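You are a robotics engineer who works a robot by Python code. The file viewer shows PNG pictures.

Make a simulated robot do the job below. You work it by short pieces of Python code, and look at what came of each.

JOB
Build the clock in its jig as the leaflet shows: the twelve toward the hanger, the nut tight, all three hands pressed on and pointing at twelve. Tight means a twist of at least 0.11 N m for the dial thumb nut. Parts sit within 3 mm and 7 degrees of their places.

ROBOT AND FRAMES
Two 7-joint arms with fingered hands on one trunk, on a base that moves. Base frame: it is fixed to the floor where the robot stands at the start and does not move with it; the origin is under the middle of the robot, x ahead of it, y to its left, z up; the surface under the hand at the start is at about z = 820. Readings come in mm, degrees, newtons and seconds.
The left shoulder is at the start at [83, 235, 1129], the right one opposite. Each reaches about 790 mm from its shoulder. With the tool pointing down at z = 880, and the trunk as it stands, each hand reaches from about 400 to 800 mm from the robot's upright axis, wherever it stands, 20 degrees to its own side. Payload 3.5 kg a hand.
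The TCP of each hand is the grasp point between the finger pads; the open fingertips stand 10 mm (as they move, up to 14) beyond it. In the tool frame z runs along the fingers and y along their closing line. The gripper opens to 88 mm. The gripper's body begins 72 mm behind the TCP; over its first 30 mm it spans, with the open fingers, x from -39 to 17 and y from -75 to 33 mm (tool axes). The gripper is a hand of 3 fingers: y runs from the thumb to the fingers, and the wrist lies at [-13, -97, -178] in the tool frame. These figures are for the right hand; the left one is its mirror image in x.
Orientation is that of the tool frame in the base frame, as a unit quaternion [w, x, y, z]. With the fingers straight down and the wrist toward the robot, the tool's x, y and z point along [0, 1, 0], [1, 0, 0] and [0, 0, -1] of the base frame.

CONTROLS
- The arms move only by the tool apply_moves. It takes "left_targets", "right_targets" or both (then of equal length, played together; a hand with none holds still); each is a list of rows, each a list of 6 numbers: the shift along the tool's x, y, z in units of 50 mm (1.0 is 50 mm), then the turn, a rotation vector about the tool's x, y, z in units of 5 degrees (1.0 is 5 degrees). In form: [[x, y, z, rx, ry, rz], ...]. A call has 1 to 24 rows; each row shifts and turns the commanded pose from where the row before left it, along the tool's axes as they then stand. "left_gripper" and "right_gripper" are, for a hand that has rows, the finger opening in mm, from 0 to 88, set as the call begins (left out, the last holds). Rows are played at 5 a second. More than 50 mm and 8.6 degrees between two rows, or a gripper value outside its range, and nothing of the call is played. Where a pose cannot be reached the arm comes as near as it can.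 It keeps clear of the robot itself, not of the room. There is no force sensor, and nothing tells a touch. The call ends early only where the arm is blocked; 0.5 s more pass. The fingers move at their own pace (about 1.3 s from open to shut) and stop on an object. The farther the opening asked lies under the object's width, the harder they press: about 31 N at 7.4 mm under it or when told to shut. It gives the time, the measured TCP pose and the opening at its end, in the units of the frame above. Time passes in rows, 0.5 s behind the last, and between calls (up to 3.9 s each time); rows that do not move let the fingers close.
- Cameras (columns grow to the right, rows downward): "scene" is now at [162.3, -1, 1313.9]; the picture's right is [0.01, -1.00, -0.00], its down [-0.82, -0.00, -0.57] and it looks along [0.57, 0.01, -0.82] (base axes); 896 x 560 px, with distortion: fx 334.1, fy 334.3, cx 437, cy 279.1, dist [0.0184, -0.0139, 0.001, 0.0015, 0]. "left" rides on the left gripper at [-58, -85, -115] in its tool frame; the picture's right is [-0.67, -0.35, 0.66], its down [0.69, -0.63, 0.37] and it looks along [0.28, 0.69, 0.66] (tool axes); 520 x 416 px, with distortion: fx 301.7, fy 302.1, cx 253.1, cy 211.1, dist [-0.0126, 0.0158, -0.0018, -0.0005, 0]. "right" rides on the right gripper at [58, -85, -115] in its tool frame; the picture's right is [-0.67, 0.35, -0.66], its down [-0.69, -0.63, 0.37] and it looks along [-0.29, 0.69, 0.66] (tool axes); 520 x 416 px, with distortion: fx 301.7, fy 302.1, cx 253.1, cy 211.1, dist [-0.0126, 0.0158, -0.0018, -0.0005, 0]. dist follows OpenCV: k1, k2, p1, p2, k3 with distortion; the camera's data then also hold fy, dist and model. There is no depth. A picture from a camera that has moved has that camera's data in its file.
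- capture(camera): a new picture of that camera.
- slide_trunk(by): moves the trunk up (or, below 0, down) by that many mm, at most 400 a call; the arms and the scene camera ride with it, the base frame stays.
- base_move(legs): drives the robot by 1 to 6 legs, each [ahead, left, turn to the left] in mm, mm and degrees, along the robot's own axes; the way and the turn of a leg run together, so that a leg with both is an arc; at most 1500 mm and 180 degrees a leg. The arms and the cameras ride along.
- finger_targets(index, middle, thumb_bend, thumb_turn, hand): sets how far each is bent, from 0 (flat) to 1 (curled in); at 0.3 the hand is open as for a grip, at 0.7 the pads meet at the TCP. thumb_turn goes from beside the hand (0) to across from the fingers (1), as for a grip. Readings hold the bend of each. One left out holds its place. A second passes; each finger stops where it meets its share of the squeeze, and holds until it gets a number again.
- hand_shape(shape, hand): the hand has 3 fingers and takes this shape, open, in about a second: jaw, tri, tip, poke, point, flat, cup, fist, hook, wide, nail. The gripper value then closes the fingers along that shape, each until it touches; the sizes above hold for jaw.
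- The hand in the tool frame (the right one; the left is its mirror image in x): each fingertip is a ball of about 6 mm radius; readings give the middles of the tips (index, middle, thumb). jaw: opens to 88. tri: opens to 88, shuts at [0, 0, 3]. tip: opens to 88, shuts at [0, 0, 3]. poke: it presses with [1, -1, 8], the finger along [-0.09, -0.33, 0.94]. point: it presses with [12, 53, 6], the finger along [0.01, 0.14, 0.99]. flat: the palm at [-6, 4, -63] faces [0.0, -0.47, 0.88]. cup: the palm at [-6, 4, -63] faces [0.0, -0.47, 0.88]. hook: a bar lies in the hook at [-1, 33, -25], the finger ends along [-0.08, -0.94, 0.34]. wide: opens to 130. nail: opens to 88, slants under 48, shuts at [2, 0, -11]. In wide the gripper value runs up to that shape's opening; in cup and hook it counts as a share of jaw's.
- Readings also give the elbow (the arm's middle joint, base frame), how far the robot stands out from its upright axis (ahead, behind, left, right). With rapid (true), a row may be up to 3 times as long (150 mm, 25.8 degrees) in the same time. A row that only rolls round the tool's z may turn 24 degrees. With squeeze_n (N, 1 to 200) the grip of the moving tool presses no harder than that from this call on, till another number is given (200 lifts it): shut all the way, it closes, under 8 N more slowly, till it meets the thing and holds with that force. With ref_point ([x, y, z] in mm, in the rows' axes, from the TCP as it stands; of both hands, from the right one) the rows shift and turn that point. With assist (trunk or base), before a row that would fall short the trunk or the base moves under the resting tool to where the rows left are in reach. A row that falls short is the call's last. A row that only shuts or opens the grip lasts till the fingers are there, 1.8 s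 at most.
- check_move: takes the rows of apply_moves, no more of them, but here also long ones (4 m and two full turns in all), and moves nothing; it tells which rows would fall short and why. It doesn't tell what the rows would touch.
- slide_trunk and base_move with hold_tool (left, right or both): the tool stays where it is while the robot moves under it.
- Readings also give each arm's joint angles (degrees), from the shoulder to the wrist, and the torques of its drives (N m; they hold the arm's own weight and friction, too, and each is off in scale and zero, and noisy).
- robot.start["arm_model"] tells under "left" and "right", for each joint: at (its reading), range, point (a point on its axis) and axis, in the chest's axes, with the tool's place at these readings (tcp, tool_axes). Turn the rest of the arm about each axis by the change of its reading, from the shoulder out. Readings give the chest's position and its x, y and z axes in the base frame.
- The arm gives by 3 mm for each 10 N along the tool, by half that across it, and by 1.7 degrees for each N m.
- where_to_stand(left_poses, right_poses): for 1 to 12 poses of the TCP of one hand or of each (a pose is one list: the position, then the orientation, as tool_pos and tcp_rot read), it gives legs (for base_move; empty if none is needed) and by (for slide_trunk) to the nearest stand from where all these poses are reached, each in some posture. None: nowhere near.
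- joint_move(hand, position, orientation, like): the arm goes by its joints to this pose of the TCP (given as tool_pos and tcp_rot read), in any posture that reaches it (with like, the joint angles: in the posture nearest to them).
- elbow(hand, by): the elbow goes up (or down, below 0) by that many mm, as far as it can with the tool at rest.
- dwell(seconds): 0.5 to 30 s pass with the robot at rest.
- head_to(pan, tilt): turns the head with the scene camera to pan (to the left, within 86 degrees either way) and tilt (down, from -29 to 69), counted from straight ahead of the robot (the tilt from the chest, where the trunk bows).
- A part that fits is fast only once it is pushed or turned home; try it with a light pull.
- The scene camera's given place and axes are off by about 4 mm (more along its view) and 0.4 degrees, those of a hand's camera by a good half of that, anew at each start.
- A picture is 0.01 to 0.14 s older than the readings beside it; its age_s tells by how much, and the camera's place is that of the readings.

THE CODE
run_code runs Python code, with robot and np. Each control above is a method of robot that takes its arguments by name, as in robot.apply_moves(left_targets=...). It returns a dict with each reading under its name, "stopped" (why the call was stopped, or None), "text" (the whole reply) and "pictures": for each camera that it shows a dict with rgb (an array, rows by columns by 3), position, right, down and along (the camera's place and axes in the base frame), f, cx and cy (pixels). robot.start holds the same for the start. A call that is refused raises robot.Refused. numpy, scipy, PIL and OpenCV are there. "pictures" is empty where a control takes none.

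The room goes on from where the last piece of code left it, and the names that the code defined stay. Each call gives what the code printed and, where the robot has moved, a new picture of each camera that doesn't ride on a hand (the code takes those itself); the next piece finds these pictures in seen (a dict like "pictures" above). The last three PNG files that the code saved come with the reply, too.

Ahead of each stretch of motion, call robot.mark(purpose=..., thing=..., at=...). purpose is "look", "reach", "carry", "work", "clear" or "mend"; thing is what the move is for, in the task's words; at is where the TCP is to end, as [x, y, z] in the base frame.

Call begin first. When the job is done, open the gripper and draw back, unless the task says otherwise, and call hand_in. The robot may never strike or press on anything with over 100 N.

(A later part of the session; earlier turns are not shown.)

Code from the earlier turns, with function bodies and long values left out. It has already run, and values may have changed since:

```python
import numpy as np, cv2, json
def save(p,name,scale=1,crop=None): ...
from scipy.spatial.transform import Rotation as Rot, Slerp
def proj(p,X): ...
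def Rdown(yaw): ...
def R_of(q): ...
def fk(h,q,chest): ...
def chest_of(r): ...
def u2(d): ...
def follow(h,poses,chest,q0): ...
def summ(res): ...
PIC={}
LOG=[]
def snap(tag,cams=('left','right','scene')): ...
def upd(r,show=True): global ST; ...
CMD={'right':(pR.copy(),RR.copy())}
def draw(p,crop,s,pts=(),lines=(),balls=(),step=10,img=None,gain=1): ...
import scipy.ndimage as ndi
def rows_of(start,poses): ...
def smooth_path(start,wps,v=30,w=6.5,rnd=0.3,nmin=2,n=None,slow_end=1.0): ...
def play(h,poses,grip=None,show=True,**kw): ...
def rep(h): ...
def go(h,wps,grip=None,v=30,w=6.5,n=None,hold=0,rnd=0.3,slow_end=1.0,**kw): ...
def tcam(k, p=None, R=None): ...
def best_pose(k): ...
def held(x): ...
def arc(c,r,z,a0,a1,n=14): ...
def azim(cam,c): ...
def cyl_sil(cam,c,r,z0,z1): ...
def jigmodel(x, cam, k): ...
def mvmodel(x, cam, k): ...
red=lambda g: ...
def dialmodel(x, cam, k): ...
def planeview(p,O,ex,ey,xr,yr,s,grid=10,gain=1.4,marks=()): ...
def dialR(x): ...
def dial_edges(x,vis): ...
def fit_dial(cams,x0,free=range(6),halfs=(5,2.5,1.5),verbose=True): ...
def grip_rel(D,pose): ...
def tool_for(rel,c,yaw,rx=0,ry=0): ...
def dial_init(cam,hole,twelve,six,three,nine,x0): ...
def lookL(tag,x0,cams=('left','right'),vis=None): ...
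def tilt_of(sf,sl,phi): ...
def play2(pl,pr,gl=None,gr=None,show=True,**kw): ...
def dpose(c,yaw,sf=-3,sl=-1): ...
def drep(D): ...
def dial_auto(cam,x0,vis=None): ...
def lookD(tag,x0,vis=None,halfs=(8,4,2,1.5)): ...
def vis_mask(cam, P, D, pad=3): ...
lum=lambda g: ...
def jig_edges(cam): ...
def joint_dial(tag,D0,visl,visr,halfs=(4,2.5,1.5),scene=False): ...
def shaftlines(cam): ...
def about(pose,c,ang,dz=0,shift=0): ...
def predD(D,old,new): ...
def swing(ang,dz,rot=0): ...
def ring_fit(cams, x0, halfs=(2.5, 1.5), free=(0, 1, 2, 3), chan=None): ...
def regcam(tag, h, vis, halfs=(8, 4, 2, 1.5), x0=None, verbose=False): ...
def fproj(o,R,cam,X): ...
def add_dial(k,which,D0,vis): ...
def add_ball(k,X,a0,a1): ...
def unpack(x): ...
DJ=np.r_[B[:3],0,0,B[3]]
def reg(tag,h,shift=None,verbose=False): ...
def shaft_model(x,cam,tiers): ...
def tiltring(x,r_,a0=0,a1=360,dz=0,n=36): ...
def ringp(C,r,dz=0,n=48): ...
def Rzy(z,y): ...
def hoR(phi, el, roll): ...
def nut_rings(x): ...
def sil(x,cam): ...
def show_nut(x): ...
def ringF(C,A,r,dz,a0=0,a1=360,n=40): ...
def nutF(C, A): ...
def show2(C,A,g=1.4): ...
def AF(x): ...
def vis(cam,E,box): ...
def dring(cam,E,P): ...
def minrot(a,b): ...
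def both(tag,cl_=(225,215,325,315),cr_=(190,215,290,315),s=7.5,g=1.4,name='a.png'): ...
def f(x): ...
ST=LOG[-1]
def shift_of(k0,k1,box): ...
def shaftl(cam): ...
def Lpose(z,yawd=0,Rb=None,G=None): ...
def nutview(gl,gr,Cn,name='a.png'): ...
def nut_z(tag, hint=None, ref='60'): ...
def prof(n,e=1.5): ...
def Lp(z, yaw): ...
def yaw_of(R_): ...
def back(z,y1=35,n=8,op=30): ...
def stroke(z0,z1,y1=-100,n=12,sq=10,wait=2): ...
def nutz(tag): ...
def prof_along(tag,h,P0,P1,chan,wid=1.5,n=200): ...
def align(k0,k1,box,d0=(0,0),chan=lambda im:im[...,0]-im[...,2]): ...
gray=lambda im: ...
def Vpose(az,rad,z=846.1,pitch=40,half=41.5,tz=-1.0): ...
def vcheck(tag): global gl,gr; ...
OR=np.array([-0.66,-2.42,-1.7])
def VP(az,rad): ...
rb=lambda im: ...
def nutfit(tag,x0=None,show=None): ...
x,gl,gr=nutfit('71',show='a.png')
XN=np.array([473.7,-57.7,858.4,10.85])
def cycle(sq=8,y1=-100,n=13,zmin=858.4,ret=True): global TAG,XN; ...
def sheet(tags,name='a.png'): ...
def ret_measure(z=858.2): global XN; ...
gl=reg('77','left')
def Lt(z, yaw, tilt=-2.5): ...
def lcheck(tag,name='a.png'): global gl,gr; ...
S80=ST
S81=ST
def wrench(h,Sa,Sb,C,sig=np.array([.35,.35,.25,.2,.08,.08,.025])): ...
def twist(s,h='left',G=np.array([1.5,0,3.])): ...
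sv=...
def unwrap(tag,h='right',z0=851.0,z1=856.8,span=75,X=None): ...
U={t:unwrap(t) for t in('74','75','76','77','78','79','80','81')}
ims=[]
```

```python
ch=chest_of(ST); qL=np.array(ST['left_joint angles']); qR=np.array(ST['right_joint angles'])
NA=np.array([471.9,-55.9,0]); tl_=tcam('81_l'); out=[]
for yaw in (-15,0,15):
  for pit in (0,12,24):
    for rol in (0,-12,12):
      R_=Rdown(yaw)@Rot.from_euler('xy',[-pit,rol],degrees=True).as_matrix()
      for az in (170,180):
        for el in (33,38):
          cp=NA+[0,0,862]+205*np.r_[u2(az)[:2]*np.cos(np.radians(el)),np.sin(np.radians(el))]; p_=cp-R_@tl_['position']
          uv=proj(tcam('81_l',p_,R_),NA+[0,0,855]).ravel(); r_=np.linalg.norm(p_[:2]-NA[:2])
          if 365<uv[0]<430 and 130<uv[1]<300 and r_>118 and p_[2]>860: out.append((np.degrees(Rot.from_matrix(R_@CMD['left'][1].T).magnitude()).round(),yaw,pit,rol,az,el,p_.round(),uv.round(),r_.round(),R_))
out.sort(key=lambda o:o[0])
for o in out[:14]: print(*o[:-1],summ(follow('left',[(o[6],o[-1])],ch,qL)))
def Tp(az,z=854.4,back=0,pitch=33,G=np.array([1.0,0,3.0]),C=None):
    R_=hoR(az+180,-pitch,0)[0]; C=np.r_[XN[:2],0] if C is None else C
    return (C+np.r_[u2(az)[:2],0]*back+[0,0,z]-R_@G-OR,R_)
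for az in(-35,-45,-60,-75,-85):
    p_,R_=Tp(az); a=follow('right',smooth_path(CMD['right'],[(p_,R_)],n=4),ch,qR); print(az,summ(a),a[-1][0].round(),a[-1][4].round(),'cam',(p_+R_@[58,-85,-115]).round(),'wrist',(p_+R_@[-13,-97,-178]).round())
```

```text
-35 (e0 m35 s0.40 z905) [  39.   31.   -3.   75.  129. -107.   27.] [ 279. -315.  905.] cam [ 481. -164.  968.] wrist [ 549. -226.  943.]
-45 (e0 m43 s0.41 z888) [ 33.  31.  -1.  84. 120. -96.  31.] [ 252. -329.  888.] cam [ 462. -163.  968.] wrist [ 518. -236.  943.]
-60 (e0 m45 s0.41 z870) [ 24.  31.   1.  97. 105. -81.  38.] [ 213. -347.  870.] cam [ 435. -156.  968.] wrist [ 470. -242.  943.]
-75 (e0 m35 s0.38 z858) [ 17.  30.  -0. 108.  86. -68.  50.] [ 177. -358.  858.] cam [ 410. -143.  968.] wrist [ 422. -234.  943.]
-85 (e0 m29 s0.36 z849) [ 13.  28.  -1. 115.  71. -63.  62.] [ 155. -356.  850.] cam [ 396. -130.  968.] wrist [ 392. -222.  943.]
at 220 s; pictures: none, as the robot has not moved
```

```python
out=[]
for yaw in (-45,-30,-15,0,15):
  for pit in (-24,-12,0,12,24,36):
    for rol in (0,-12,12,-24,24):
      R_=Rdown(yaw)@Rot.from_euler('xy',[-pit,rol],degrees=True).as_matrix()
      for az in (165,175,185):
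        for el in (33,38):
          cp=NA+[0,0,862]+205*np.r_[u2(az)[:2]*np.cos(np.radians(el)),np.sin(np.radians(el))]; p_=cp-R_@tl_['position']
          uv=proj(tcam('81_l',p_,R_),NA+[0,0,855]).ravel(); r_=np.linalg.norm(p_[:2]-NA[:2])
          if 350<uv[0]<430 and 110<uv[1]<300 and r_>112 and p_[2]>858: out.append((np.degrees(Rot.from_matrix(R_@CMD['left'][1].T).magnitude()).round(),yaw,pit,rol,az,el,p_.round(),uv.round(),r_.round(),(p_+R_@[13,-97,-178]).round(),R_))
out.sort(key=lambda o:o[0]); print(len(out))
for o in out[:16]: print(*o[:-1],summ(follow('left',[(o[6],o[-1])],ch,qL)))
```

```text
1
12.0 15 12 0 175 38 [401.  41. 892.] [426. 114.] 120.0 [ 270.   19. 1046.] (e0 m22 s0.36 z1094)
at 220 s; pictures: none, as the robot has not moved
```

```python
out=[]
for yaw in (-15,0,15):
  for pit in (0,8,16,24,32):
    for rol in (0,-10,10):
      R_=Rdown(yaw)@Rot.from_euler('xy',[-pit,rol],degrees=True).as_matrix()
      for az in (165,175,185):
        for el in (30,34,38):
         for D in (215,230):
          cp=NA+[0,0,862]+D*np.r_[u2(az)[:2]*np.cos(np.radians(el)),np.sin(np.radians(el))]; p_=cp-R_@tl_['position']
          uv=proj(tcam('81_l',p_,R_),NA+[0,0,855]).ravel(); r_=np.linalg.norm(p_[:2]-NA[:2])
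          if 340<uv[0]<425 and 110<uv[1]<300 and r_>112 and p_[2]>858: out.append((np.degrees(Rot.from_matrix(R_@CMD['left'][1].T).magnitude()).round(),yaw,pit,rol,az,el,D,p_.round(),uv.round(),r_.round(),(p_+R_@[13,-97,-178]).round(),R_))
out.sort(key=lambda o:o[0]); print(len(out))
for o in out[:24]: print(*o[:-1],summ(follow('left',[(o[7],o[-1])],ch,qL)))
```

```text
34
8.0 15 8 0 185 34 215 [378.   9. 879.] [350. 111.] 115.0 [ 258.   -9. 1042.] (e0 m17 s0.39 z1117)
8.0 15 8 0 185 34 230 [365.   8. 887.] [350. 110.] 125.0 [ 245.  -10. 1050.] (e0 m13 s0.40 z1143)
8.0 15 8 0 185 38 230 [375.   9. 900.] [364. 128.] 117.0 [ 255.  -10. 1063.] (e0 m16 s0.41 z1156)
13.0 15 8 -10 175 34 215 [382.  22. 871.] [372. 115.] 119.0 [ 255.   31. 1029.] (e0 m29 s0.34 z992)
13.0 15 8 -10 175 34 230 [370.  23. 879.] [371. 114.] 129.0 [ 243.   32. 1037.] (e0 m24 s0.32 z1008)
13.0 15 8 -10 175 38 230 [379.  23. 892.] [381. 135.] 121.0 [ 252.   31. 1050.] (e0 m23 s0.33 z1039)
16.0 15 16 0 185 30 215 [383.  12. 881.] [369. 125.] 112.0 [ 242.  -12. 1026.] (e0 m13 s0.32 z1074)
16.0 15 16 0 185 30 230 [370.  11. 889.] [368. 125.] 122.0 [ 229.  -13. 1033.] (e0 m6 s0.34 z1118)
16.0 15 16 0 185 34 230 [378.  12. 902.] [383. 142.] 116.0 [ 237.  -12. 1047.] (e0 m8 s0.35 z1136)
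17.0 0 8 0 165 38 215 [410.  45. 891.] [385. 113.] 118.0 [ 289.   58. 1054.] (e0 m31 s0.40 z1079)
17.0 0 8 0 165 38 230 [398.  48. 900.] [385. 112.] 127.0 [ 277.   61. 1063.] (e0 m28 s0.39 z1089)
19.0 0 8 -10 165 34 230 [389.  31. 879.] [349. 126.] 120.0 [ 268.   72. 1037.] (e0 m26 s0.38 z1025)
19.0 0 8 -10 165 38 230 [398.  29. 892.] [359. 146.] 112.0 [ 277.   70. 1050.] (e0 m27 s0.39 z1043)
19.0 15 16 -10 175 30 215 [387.  29. 873.] [396. 126.] 120.0 [ 240.   29. 1013.] (e0 m28 s0.38 z919)
19.0 15 16 -10 175 30 230 [374.  30. 880.] [396. 125.] 130.0 [ 227.   30. 1020.] (e0 m25 s0.36 z915)
19.0 15 16 -10 175 34 215 [395.  28. 885.] [406. 147.] 114.0 [ 247.   28. 1025.] (e0 m29 s0.36 z941)
19.0 15 16 -10 175 34 230 [382.  29. 894.] [406. 146.] 124.0 [ 235.   29. 1034.] (e0 m25 s0.33 z945)
19.0 15 16 -10 175 38 230 [392.  29. 907.] [416. 168.] 116.0 [ 244.   28. 1047.] (e0 m26 s0.31 z982)
19.0 15 16 10 185 38 215 [396.  28. 917.] [424. 125.] 113.0 [ 261.  -21. 1062.] (e0 m17 s0.43 z1192)
19.0 15 16 10 185 38 230 [384.  27. 926.] [424. 125.] 121.0 [ 250.  -22. 1071.] (e0 m14 s0.44 z1215)
20.0 0 8 10 175 38 230 [393.  34. 912.] [370. 112.] 120.0 [ 272.   18. 1074.] (e0 m31 s0.41 z1146)
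22.0 0 16 0 165 34 215 [414.  47. 894.] [406. 126.] 118.0 [ 272.   60. 1038.] (e0 m28 s0.38 z1037)
22.0 0 16 0 165 34 230 [402.  50. 902.] [405. 126.] 127.0 [ 260.   63. 1047.] (e0 m25 s0.36 z1043)
22.0 0 16 0 165 38 230 [412.  48. 915.] [420. 145.] 120.0 [ 269.   61. 1060.] (e0 m26 s0.37 z1063)
at 220 s; pictures: none, as the robot has not moved
```

```python
o=[o for o in out if o[1:7]==(15,8,-10,175,34,230)][0]; LV=(o[7],o[-1])
robot.mark(purpose='reach',thing='dial thumb nut',at=list(Tp(-42,857)[0]))
r=robot.hand_shape(shape='tip',hand='right'); upd(r,False); rep('right')
p0,R0=CMD['left']; e=np.r_[u2(105)[:2],0]
pl=smooth_path(CMD['left'],[(p0+[0,0,8]+e*4,R0),(p0+[0,0,20]+e*30,R0),LV],n=10)
pr0,Rr0=CMD['right']
pr=smooth_path(CMD['right'],[(pr0+[0,0,16],Rr0),Tp(-44,862,back=40,pitch=36),Tp(-42,857.5)],n=14)
for (a,A),(b,B) in zip(pl+[pl[-1]]*4,pr): print(a.round(),b.round(),np.linalg.norm(a-b).round())
print(robot.check_move(left_targets=rows_of(CMD['left'],pl+[pl[-1]]*4),right_targets=rows_of(CMD['right'],pr))['text'])
```

```text
t 220.6 right tcp [ 522.3 -109.5  847.4] err [-2.63 -0.57 -1.56] rot err [-0.03  0.12 -0.11] w 76.6 
   tips [[0.5, 48.2, 2.1], [-7.7, -2.5, -39.8], [0.3, -51.4, 1.6]] bend [0.32, 0.93, 0.34, 0.98] 
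   q [36.2, 41.4, -5.3, 75.7, 123.6, -91.8, 21.3] tq [10.75, 8.54, 4.23, 3.99, 0.44, 0.33, 0.07] elbow [272.2, -362.1, 925.9]
[473. -56. 861.] [ 525. -109.  851.] 75.0
[469. -43. 870.] [ 525. -109.  858.] 87.0
[464. -29. 876.] [ 524. -108.  864.] 101.0
[448. -20. 877.] [ 520. -103.  865.] 111.0
[432. -11. 877.] [516. -98. 865.] 121.0
[417.  -3. 878.] [511. -92. 865.] 131.0
[401.   6. 878.] [507. -87. 865.] 141.0
[386.  14. 879.] [502. -82. 864.] 152.0
[374.  21. 879.] [497. -77. 863.] 158.0
[370.  23. 879.] [492. -72. 862.] 155.0
[370.  23. 879.] [487. -67. 862.] 148.0
[370.  23. 879.] [482. -62. 861.] 142.0
[370.  23. 879.] [478. -58. 860.] 136.0
[370.  23. 879.] [477. -57. 860.] 135.0
every row is in reach
left fingertips at the last pose, as now bent (base frame): [[390.0, 25.0, 880.0], [386.0, 39.0, 877.0], [350.0, 19.0, 873.0]]
right fingertips at the last pose, as now bent (base frame): [[507.0, -21.0, 857.0], [501.0, -85.0, 874.0], [441.0, -95.0, 857.0]]
at 221 s; pictures: scene
```

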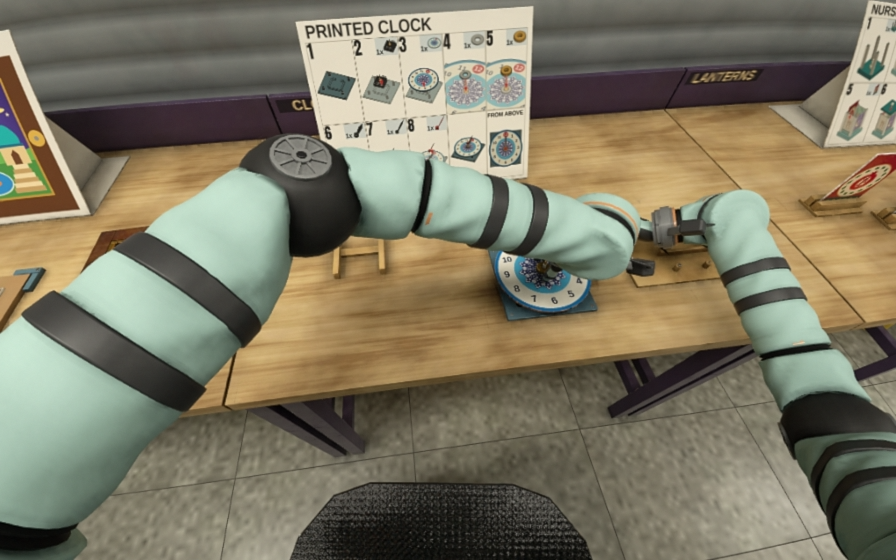

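```python
pr1=smooth_path(CMD['right'],[(pr0+[0,0,16],Rr0),Tp(-45,863,back=48,pitch=37)],n=9)
pl=smooth_path(CMD['left'],[(p0+[0,0,9]+e*3,R0),(p0+[0,0,20]+e*30,R0),LV],n=10)
play2(pl,[CMD['right']]+pr1,show=False)
go('right',[Tp(-43,860,back=14,pitch=34),Tp(-42,857.0)],grip=34,n=7,slow_end=1.4)
def rcheck(tag,name='a.png',rings=True):
    global gl,gr
    snap(tag,('left','right')); gl=reg(tag,'left'); gr=reg(tag,'right'); pt,Rt=gr['tool']; tl=[pt+Rt@np.array(t) for t in ST['right_fingertips']][::2]
    print('off',pt-CMD['right'][0],'dial L',gl['D'],'R',gr['D'][5],[(float(t[2].round(1)),float(np.linalg.norm(t[:2]-XN[:2]).round(1))) for t in tl],'nut in tool',Rt.T@(XN[:3]-[0,0,2]-pt))
    L_=[ringp(XN,10.9),ringp(XN,11,-5)]; ul=proj(gl,XN[:3]).ravel().astype(int); ur=proj(gr,XN[:3]).ravel().astype(int)
    save(np.vstack([np.hstack([draw(gl,(ul[0]-45,ul[1]-40,ul[0]+45,ul[1]+35),8,gain=1.5,**kw)[:600],draw(gr,(ur[0]-55,ur[1]-50,ur[0]+55,ur[1]+50),6,gain=1.7,**kw)[:600]]) for kw in(dict(lines=L_,balls=[(t,5.8) for t in tl]),{})]),name,1)
DJ[5]=23.8
rcheck('82'); save(np.hstack([PIC['82_l']['rgb'],PIC['82_r']['rgb']]),'b.png',1.6)
```

```text
t 227.8 right tcp [475.2 -57.9 857. ] err [-1.39 -0.78 -2.5 ] rot err [ 0.04  0.13 -0.29] w 32.2 
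   tips [[0.0, 22.9, 3.0], [-7.2, -3.2, -39.1], [-0.7, -22.3, 3.1]] bend [0.55, 0.93, 0.56, 1.0] 
   q [34.3, 38.3, -8.9, 83.3, 126.5, -90.3, 26.3] tq [11.38, 6.59, 3.79, 3.56, 0.47, 0.34, 0.02] elbow [263.5, -349.4, 910.4]
off [ 0.72 -2.61 -2.63] dial L [470.95 -55.18 847.53  -0.09  -0.04  24.1 ] R 23.75006310762435 [(855.1, 23.8), (854.7, 21.6)] nut in tool [ 0.2  -0.8   4.89]
at 228 s; pictures: scene, a.png, b.png
```

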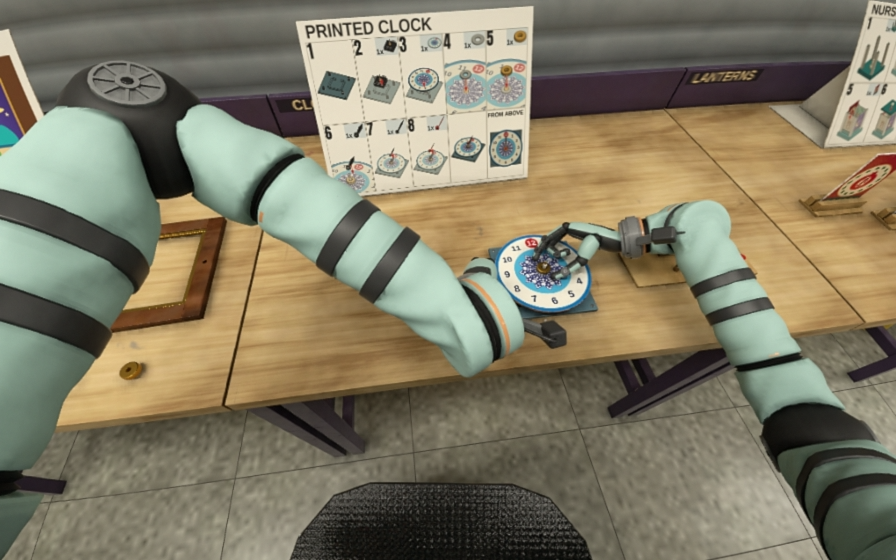

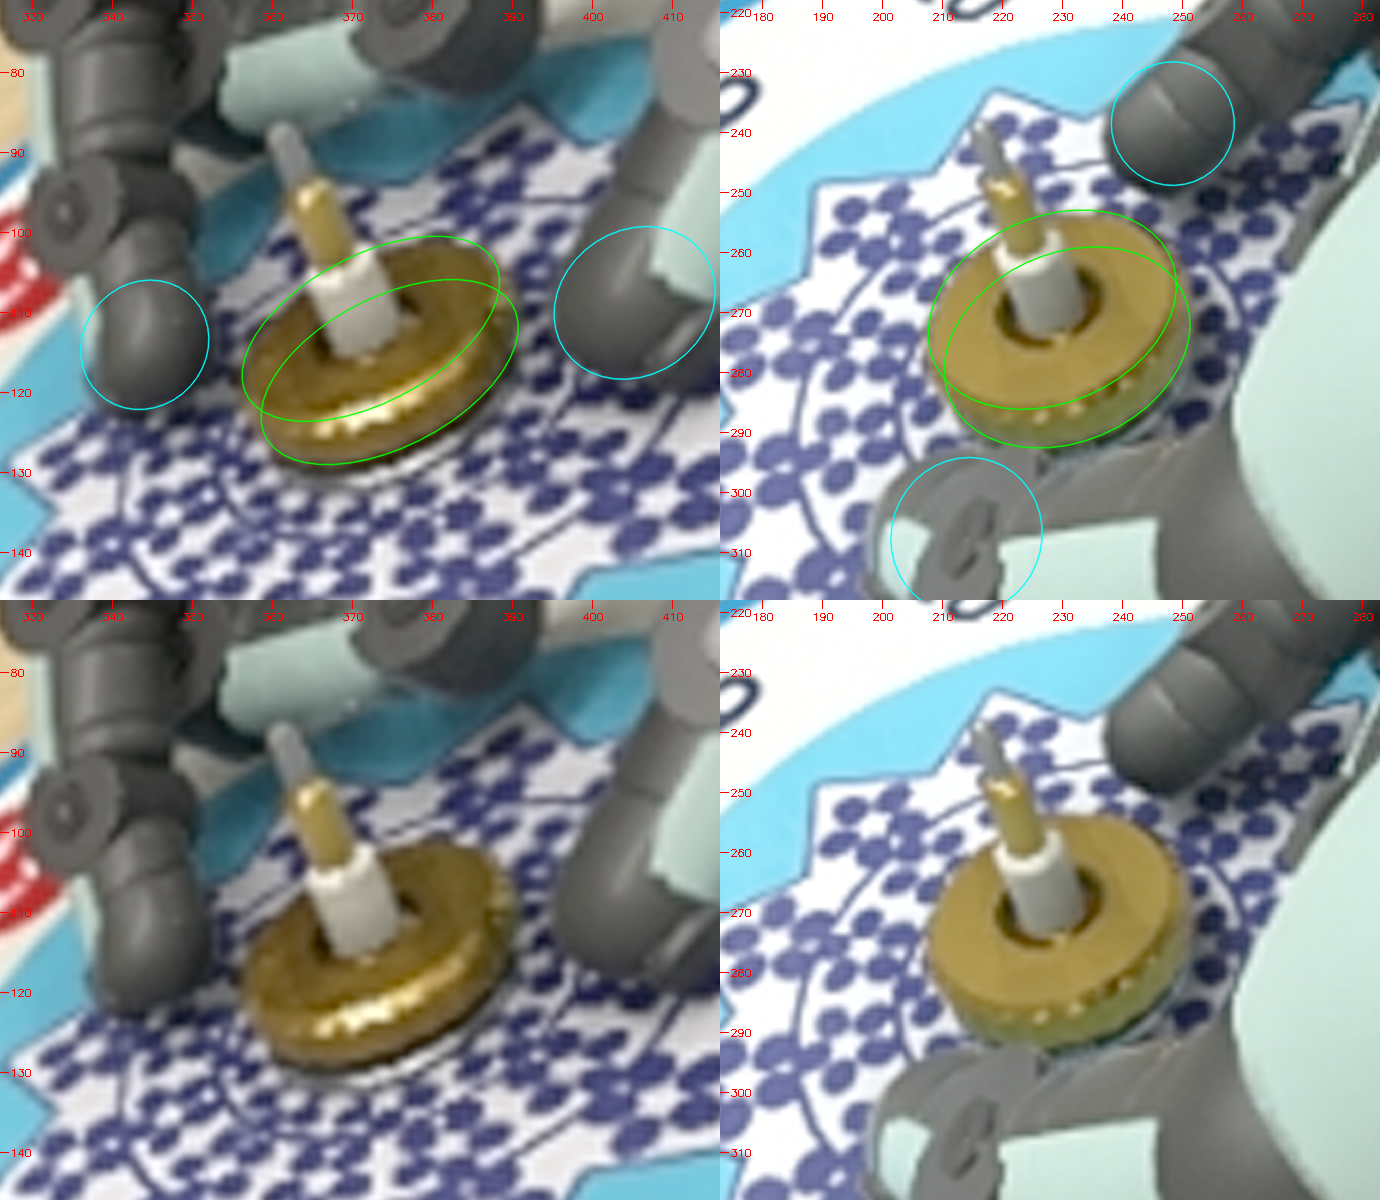

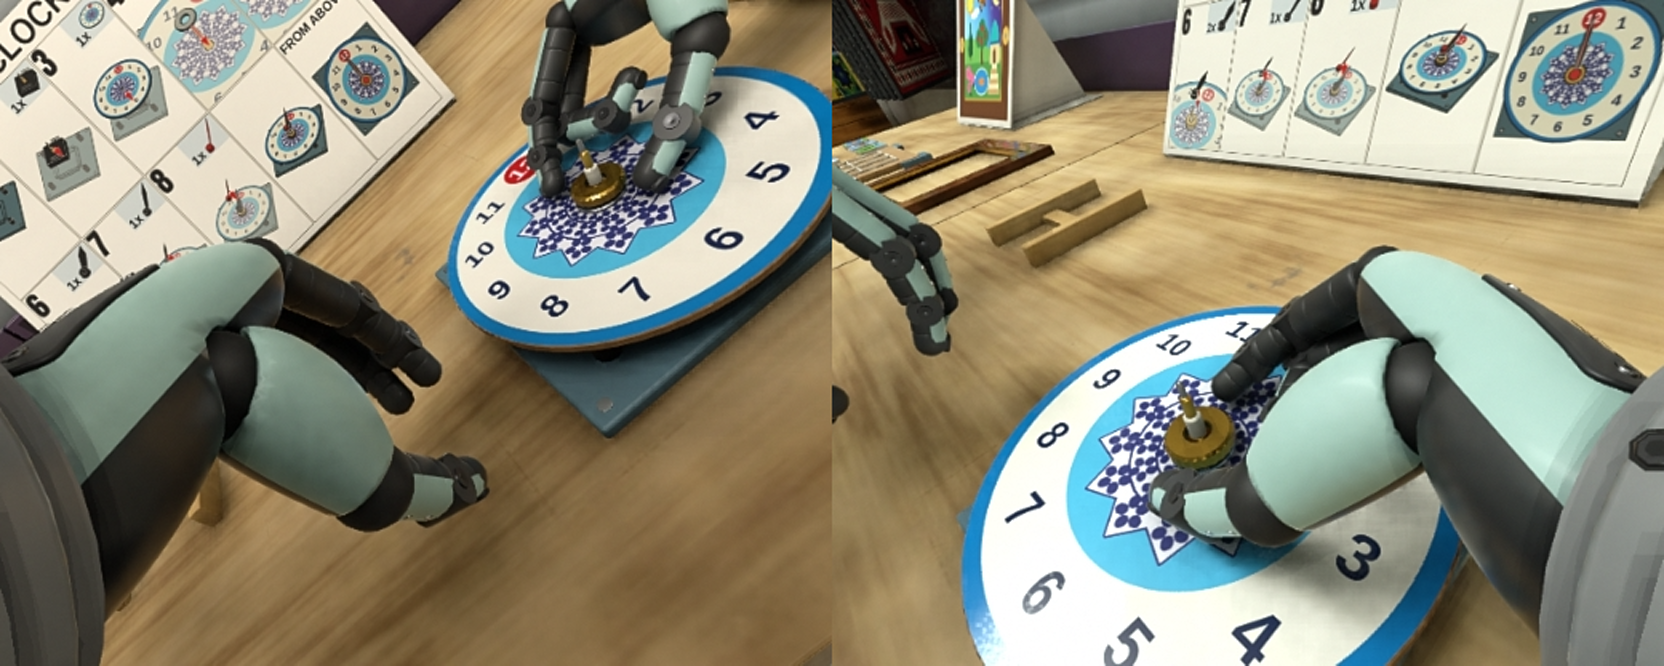

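```python
OR=np.array([0.72,-2.61,-2.63]); GT=np.array([-0.2,0.1,3.05])
def TP(az,z=854.1): return Tp(az,z=z,G=GT)
robot.mark(purpose='work',thing='dial thumb nut',at=list(TP(-70)[0]))
go('right',[TP(-42)],n=2); B=[ST]
play('right',[TP(-42)]*3,grip=0,squeeze_n=16)
rcheck('83'); print([round(twist(s,'right',GT)[0],3) for s in LOG[-3:]])
```

```text
t 228.5 right tcp [473.  -57.8 857.5] err [-1.69 -1.2  -1.06] rot err [ 0.04  0.13 -0.29] w 32.1 
   tips [[-0.8, 22.9, 3.5], [-7.2, -3.2, -39.1], [-0.3, -23.8, 2.8]] bend [0.54, 0.93, 0.56, 1.0] 
   q [33.9, 38.3, -8.9, 83.9, 126.3, -90.0, 26.4] tq [10.7, 6.53, 3.55, 3.28, 0.41, 0.17, 0.04] elbow [260.3, -352.2, 909.8]
t 229.8 right tcp [472.9 -57.7 857.3] err [-1.79 -1.1  -1.26] rot err [ 0.04  0.13 -0.29] w 18.4 
   tips [[-0.1, 15.9, 2.7], [-6.4, -2.8, -42.7], [0.1, -15.4, 2.0]] bend [0.61, 0.95, 0.62, 1.0] 
   q [33.9, 38.2, -8.9, 83.9, 126.3, -90.0, 26.4] tq [10.86, 7.26, 3.76, 3.65, 0.41, 0.27, 0.0] elbow [259.8, -353.8, 907.7]
off [-0.46 -2.12 -2.24] dial L [471.64 -55.21 847.55  -0.1   -0.08  24.67] R 24.19019396179209 [(854.7, 15.4), (855.4, 15.9)] nut in tool [-0.96  0.52  2.11]
[np.float64(0.151), np.float64(0.053), np.float64(0.17)]
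at 230 s; pictures: scene, a.png
```

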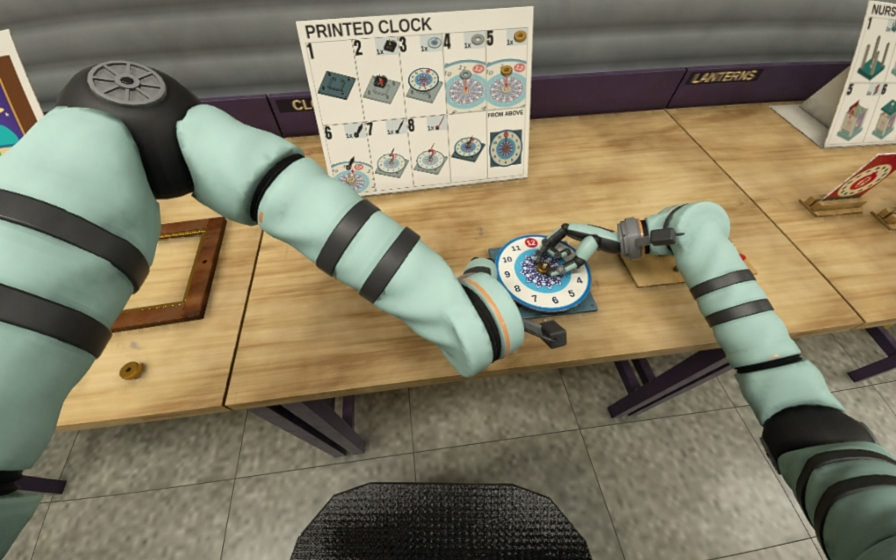

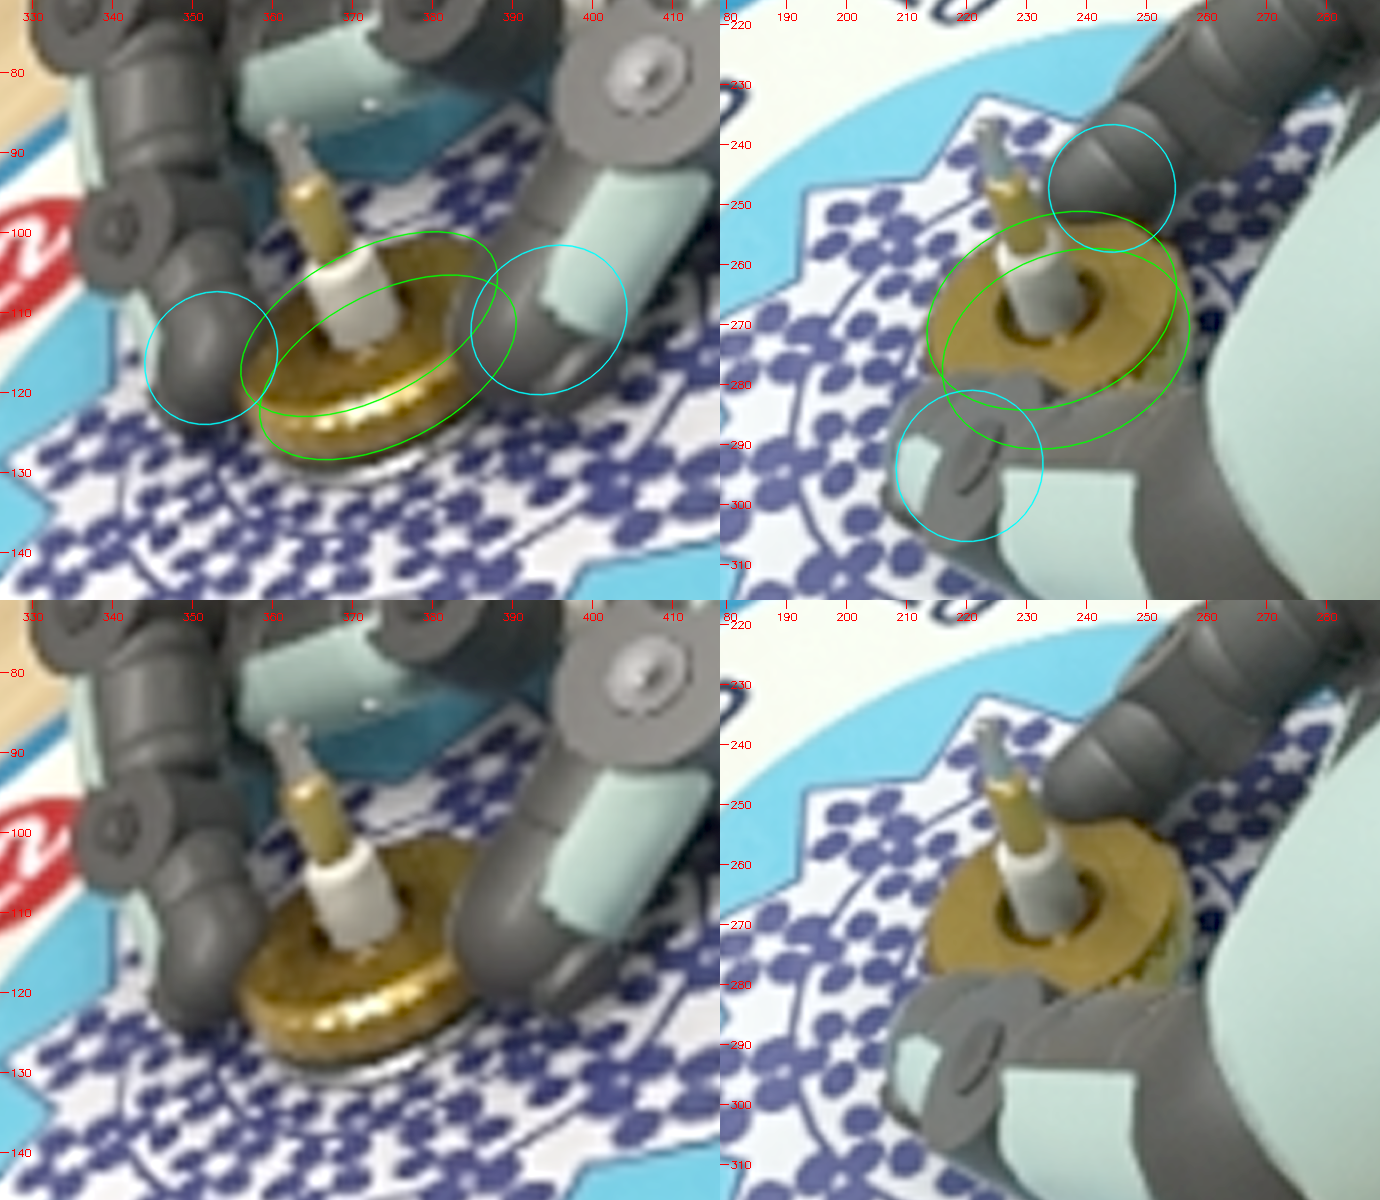

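```python
OR=np.array([0.2,-2.4,-2.5])
play('right',[TP(-42-14*s) for s in prof(5)])
rcheck('84'); print([round(twist(s,'right',GT)[0],3) for s in LOG[-3:]], 'hand az',np.degrees(np.arctan2(*(-gr['tool'][1][1::-1,2]))))
```

```text
t 231.2 right tcp [472.4 -59.4 856. ] err [-2.35 -2.22 -2.43] rot err [0.02 0.29 0.31] w 18.0 
   tips [[-0.7, 16.2, 3.1], [-6.7, -2.1, -50.3], [-0.2, -13.5, 2.0]] bend [0.6, 1.0, 0.63, 1.0] 
   q [25.6, 36.9, -4.6, 95.2, 112.3, -77.8, 34.0] tq [8.09, 7.01, 4.27, 3.41, -0.06, 0.17, -0.02] elbow [222.1, -365.3, 888.0]
off [-1.32 -2.29 -1.33] dial L [471.7  -55.46 847.57  -0.05  -0.07  22.97] R 23.864109275166797 [(854.7, 14.9), (855.9, 14.8)] nut in tool [-1.48  1.32  2.74]
[np.float64(0.053), np.float64(0.17), np.float64(0.081)] hand az -55.60805840145056
at 231 s; pictures: scene, a.png
```

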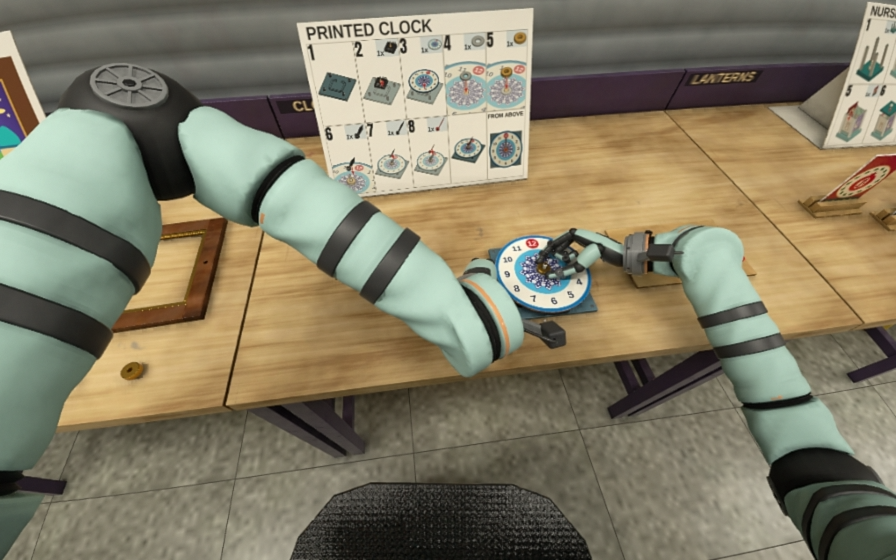

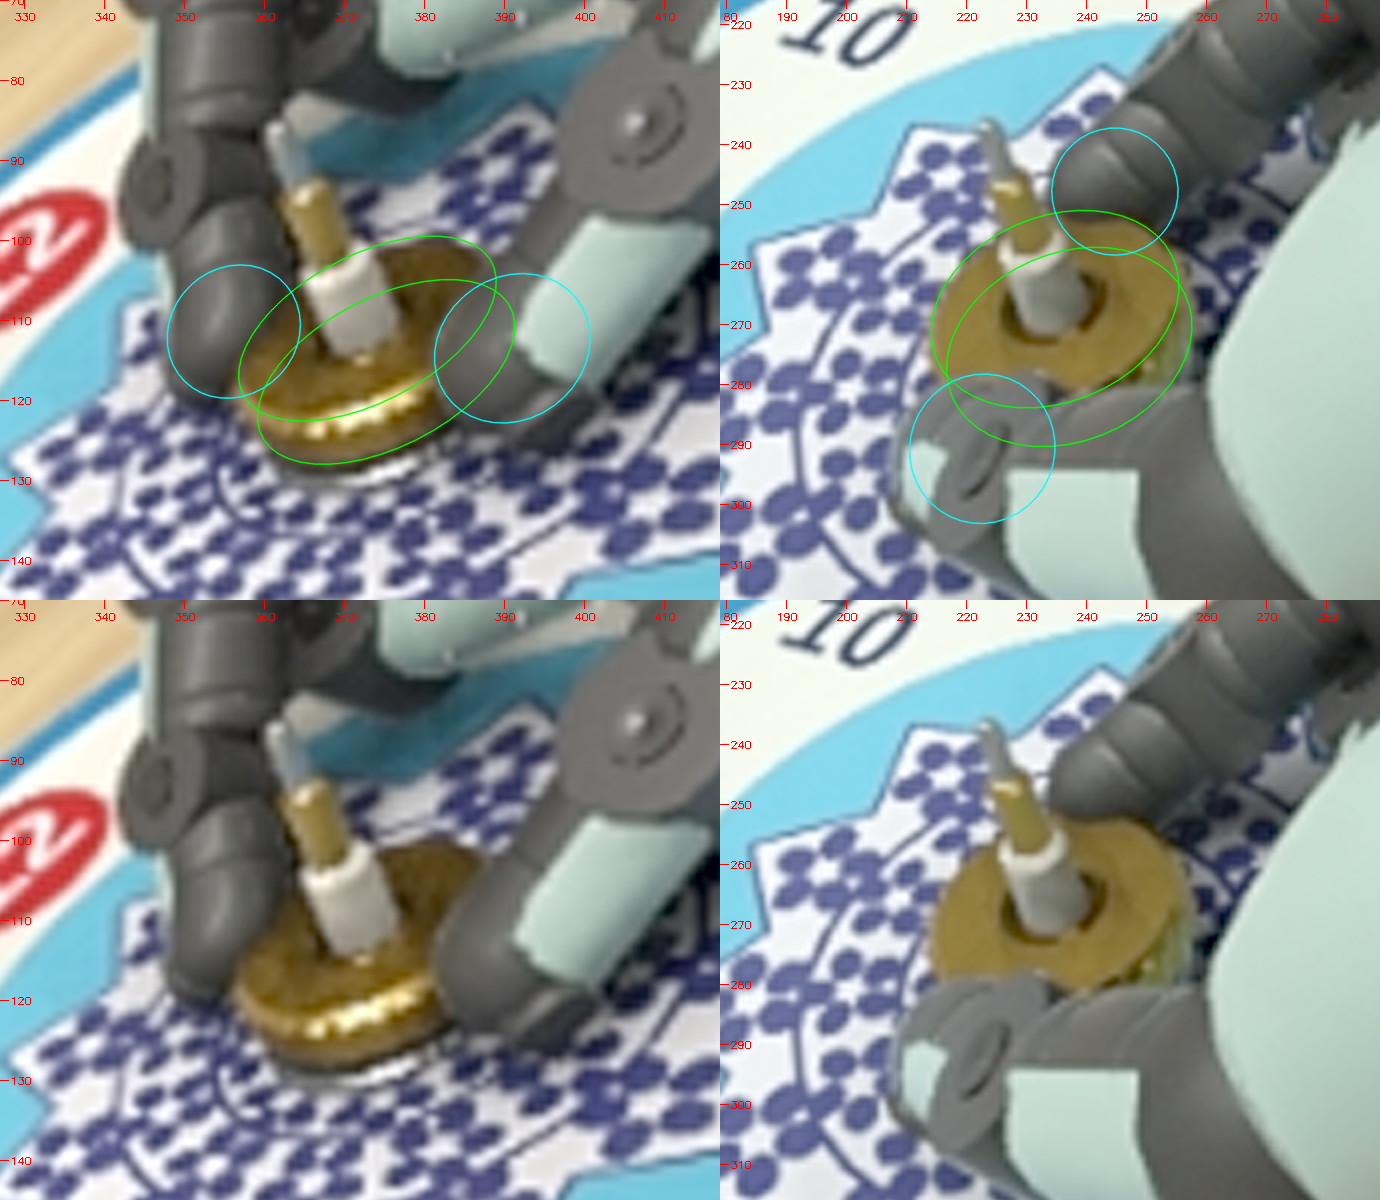

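```python
def handaz(tag):
    # hand turn against the still world: left camera is still, so use the right camera against far table features via the dial + left dial yaw
    gl=reg(tag,'left'); gr=reg(tag,'right'); p,R_=best_pose(tag+'_r'); a=np.degrees(np.arctan2(-R_[1,2],-R_[0,2]))
    return a,gr['D'][5],gl['D'][5],a-gr['D'][5]+gl['D'][5]
for t in('82','83','84'): print(t,np.round(handaz(t),2))
print('thumb joint',align('83_r','84_r',(212,285,250,308),chan=gray),'index',align('83_r','84_r',(245,222,275,243),chan=gray),'palm',align('83_r','84_r',(330,170,400,260),chan=gray))
print('dial pattern in left cam 83->84',align('83_l','84_l',(340,165,375,190),chan=gray),align('83_l','84_l',(440,120,470,160),chan=gray),'jig',align('83_l','84_l',(365,240,395,275),chan=gray))
save(np.hstack([draw(PIC[t+'_r'],(200,215,290,315),8,gain=1.7) for t in('83','84')]),'a.png',1)
```

```text
82 [-42.2   23.75  24.09 -41.85]
83 [-42.21  24.19  24.67 -41.73]
84 [-55.64  23.86  22.97 -56.54]
thumb joint [ 0.95 -0.03] index [1.26 0.04] palm [-0.01  0.01]
dial pattern in left cam 83->84 [-1.54 -0.46] [-1.38  1.73] jig [ 0.46 -0.38]
at 231 s; pictures: a.png
```

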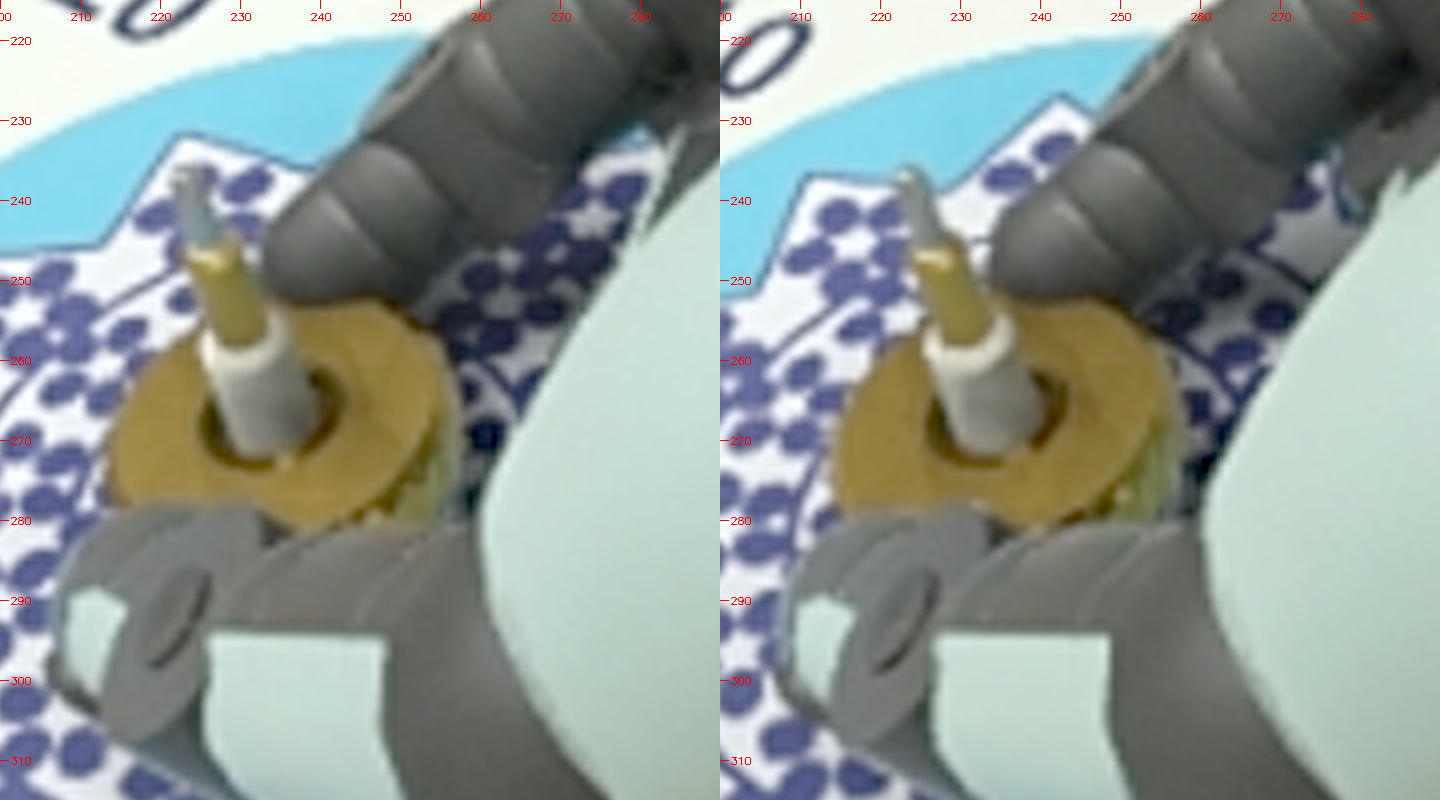

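```python
OR=np.array([-0.4,-2.35,-2.2])
play('right',[TP(-56-16*s) for s in prof(6)])
DJ[5]=23.0
rcheck('85'); print([round(twist(s,'right',GT)[0],3) for s in LOG[-4:]],np.round(handaz('85'),2))
def defl(t,ref='83'): print(t,'thumb',align(ref+'_r',t+'_r',(212,285,250,308),chan=gray),'index',align(ref+'_r',t+'_r',(245,222,275,243),chan=gray))
defl('85')
```

```text
t 232.8 right tcp [471.7 -57.9 856.9] err [-3.02 -0.4  -1.23] rot err [-0.23 -0.03  0.06] w 17.1 
   tips [[1.1, 14.3, 2.3], [-6.7, -2.1, -50.3], [1.4, -13.6, 2.3]] bend [0.62, 1.0, 0.63, 1.0] 
   q [17.6, 34.5, -2.9, 107.5, 90.9, -64.9, 47.8] tq [6.68, 6.86, 5.08, 2.82, -0.47, 0.38, 0.01] elbow [183.6, -372.0, 872.7]
off [-1.23 -0.33 -2.41] dial L [472.11 -56.35 847.41   0.61   0.27  23.8 ] R 23.53146038690132 [(855.3, 14.2), (855.6, 14.1)] nut in tool [-0.97  0.27  0.97]
[np.float64(0.053), np.float64(0.17), np.float64(0.081), np.float64(0.033)] [-72.01  23.53  23.8  -71.75]
85 thumb [-0.45 -2.22] index [-0.33  0.59]
at 233 s; pictures: scene, a.png
```

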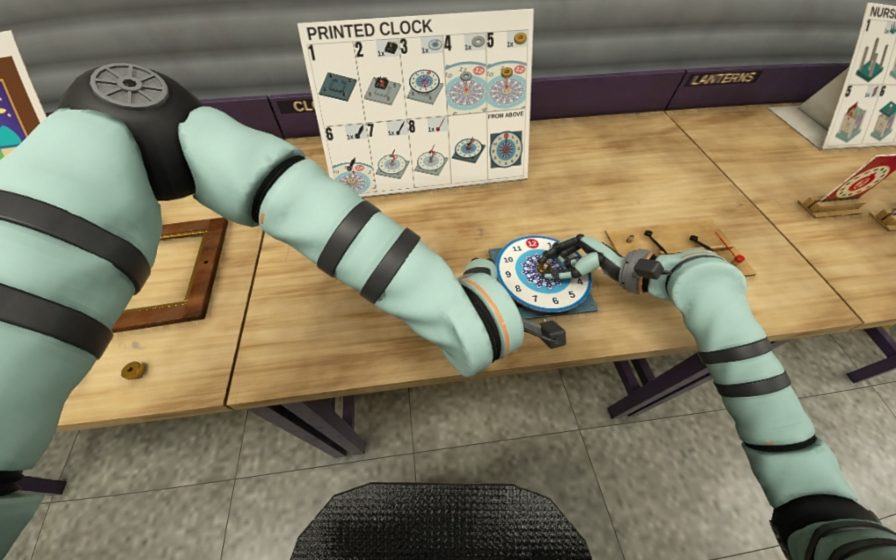

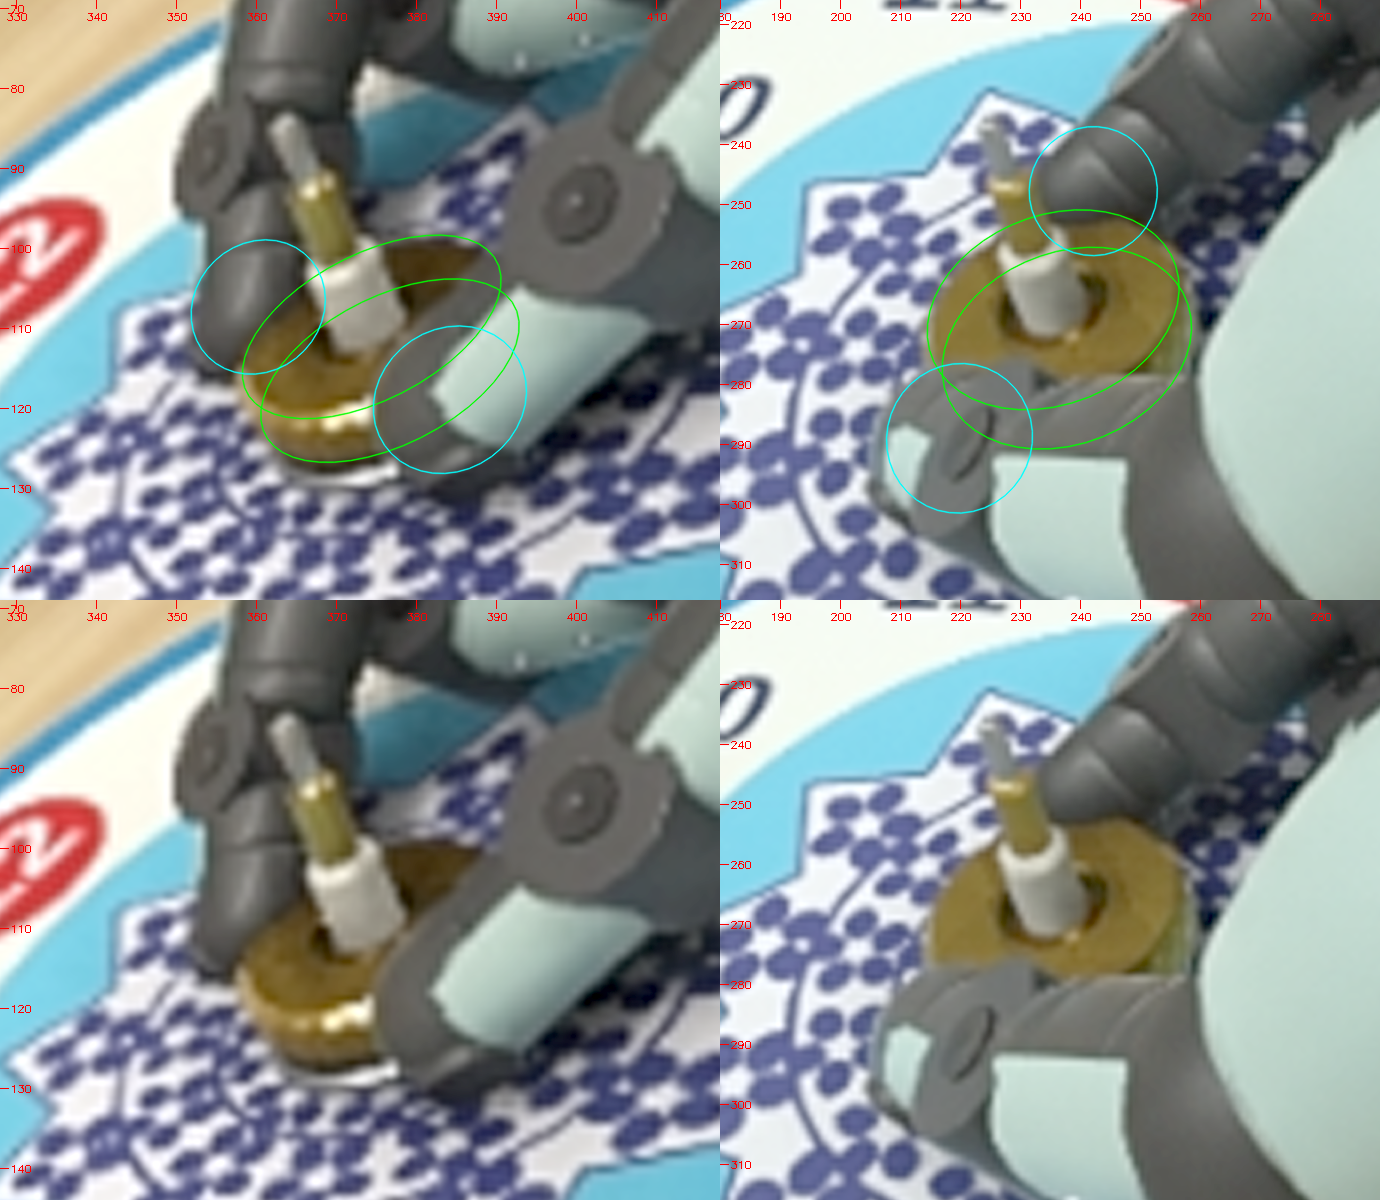

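```python
OR=np.array([-0.8,-1.6,-2.1])
def avgsnap(tag,n=6):
    snap(tag,('left','right'))
    for h in('left','right'):
        k=tag+'_'+h[0]; acc=np.asarray(PIC[k]['rgb']).astype(np.float32)
        for i in range(n-1): acc=acc+np.asarray(robot.capture(camera=h)['pictures'][h]['rgb'])
        PIC[k]['avg']=acc/n
avgsnap('85b')
play('right',[TP(-73.5),TP(-75)]); avgsnap('86')
play('right',[TP(-76.5),TP(-78)]); avgsnap('87')
print(np.abs(PIC['87_l']['avg']-PIC['87_l']['rgb']).mean(),[round(twist(s,'right',GT)[0],3) for s in LOG[-2:]])
save(np.vstack([np.hstack([draw(PIC[t+'_l'],(352,110,382,132),20,img=PIC[t+'_l']['avg'],gain=1.3),draw(PIC[t+'_r'],(210,248,262,282),440/34,img=PIC[t+'_r']['avg'],gain=1.5)[:440]]) for t in('85b','86','87')]),'a.png',1)
defl('86'); defl('87'); print(reg('87','left')['D'])
```

```text
t 233.4 right tcp [471.5 -57.7 857.6] err [-3.5   0.59 -0.43] rot err [0.09 0.19 0.35] w 17.0 
   tips [[1.1, 14.3, 2.3], [-6.7, -2.1, -50.3], [1.4, -13.6, 2.3]] bend [0.62, 1.0, 0.63, 1.0] 
   q [16.5, 33.9, -2.6, 109.4, 86.9, -63.6, 51.0] tq [6.44, 6.93, 5.03, 3.42, -0.36, 0.45, 0.05] elbow [176.7, -373.2, 867.3]
t 234.0 right tcp [471.6 -57.6 857.6] err [-3.27  0.71 -0.43] rot err [0.15 0.23 0.03] w 17.0 
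   tips [[1.1, 14.3, 2.3], [-6.7, -2.1, -50.3], [1.4, -13.6, 2.3]] bend [0.62, 1.0, 0.63, 1.0] 
   q [15.2, 32.7, -2.4, 111.5, 82.0, -62.4, 54.7] tq [6.11, 6.54, 5.1, 3.1, -0.39, 0.46, 0.03] elbow [170.3, -369.3, 866.1]
2.744879 [np.float64(-0.01), np.float64(0.061)]
86 thumb [-0.21 -2.49] index [-0.57  0.27]
87 thumb [-0.21 -2.5 ] index [-0.76  0.16]
[472.1  -56.15 847.75   0.84   0.36  23.8 ]
at 234 s; pictures: scene, a.png
```

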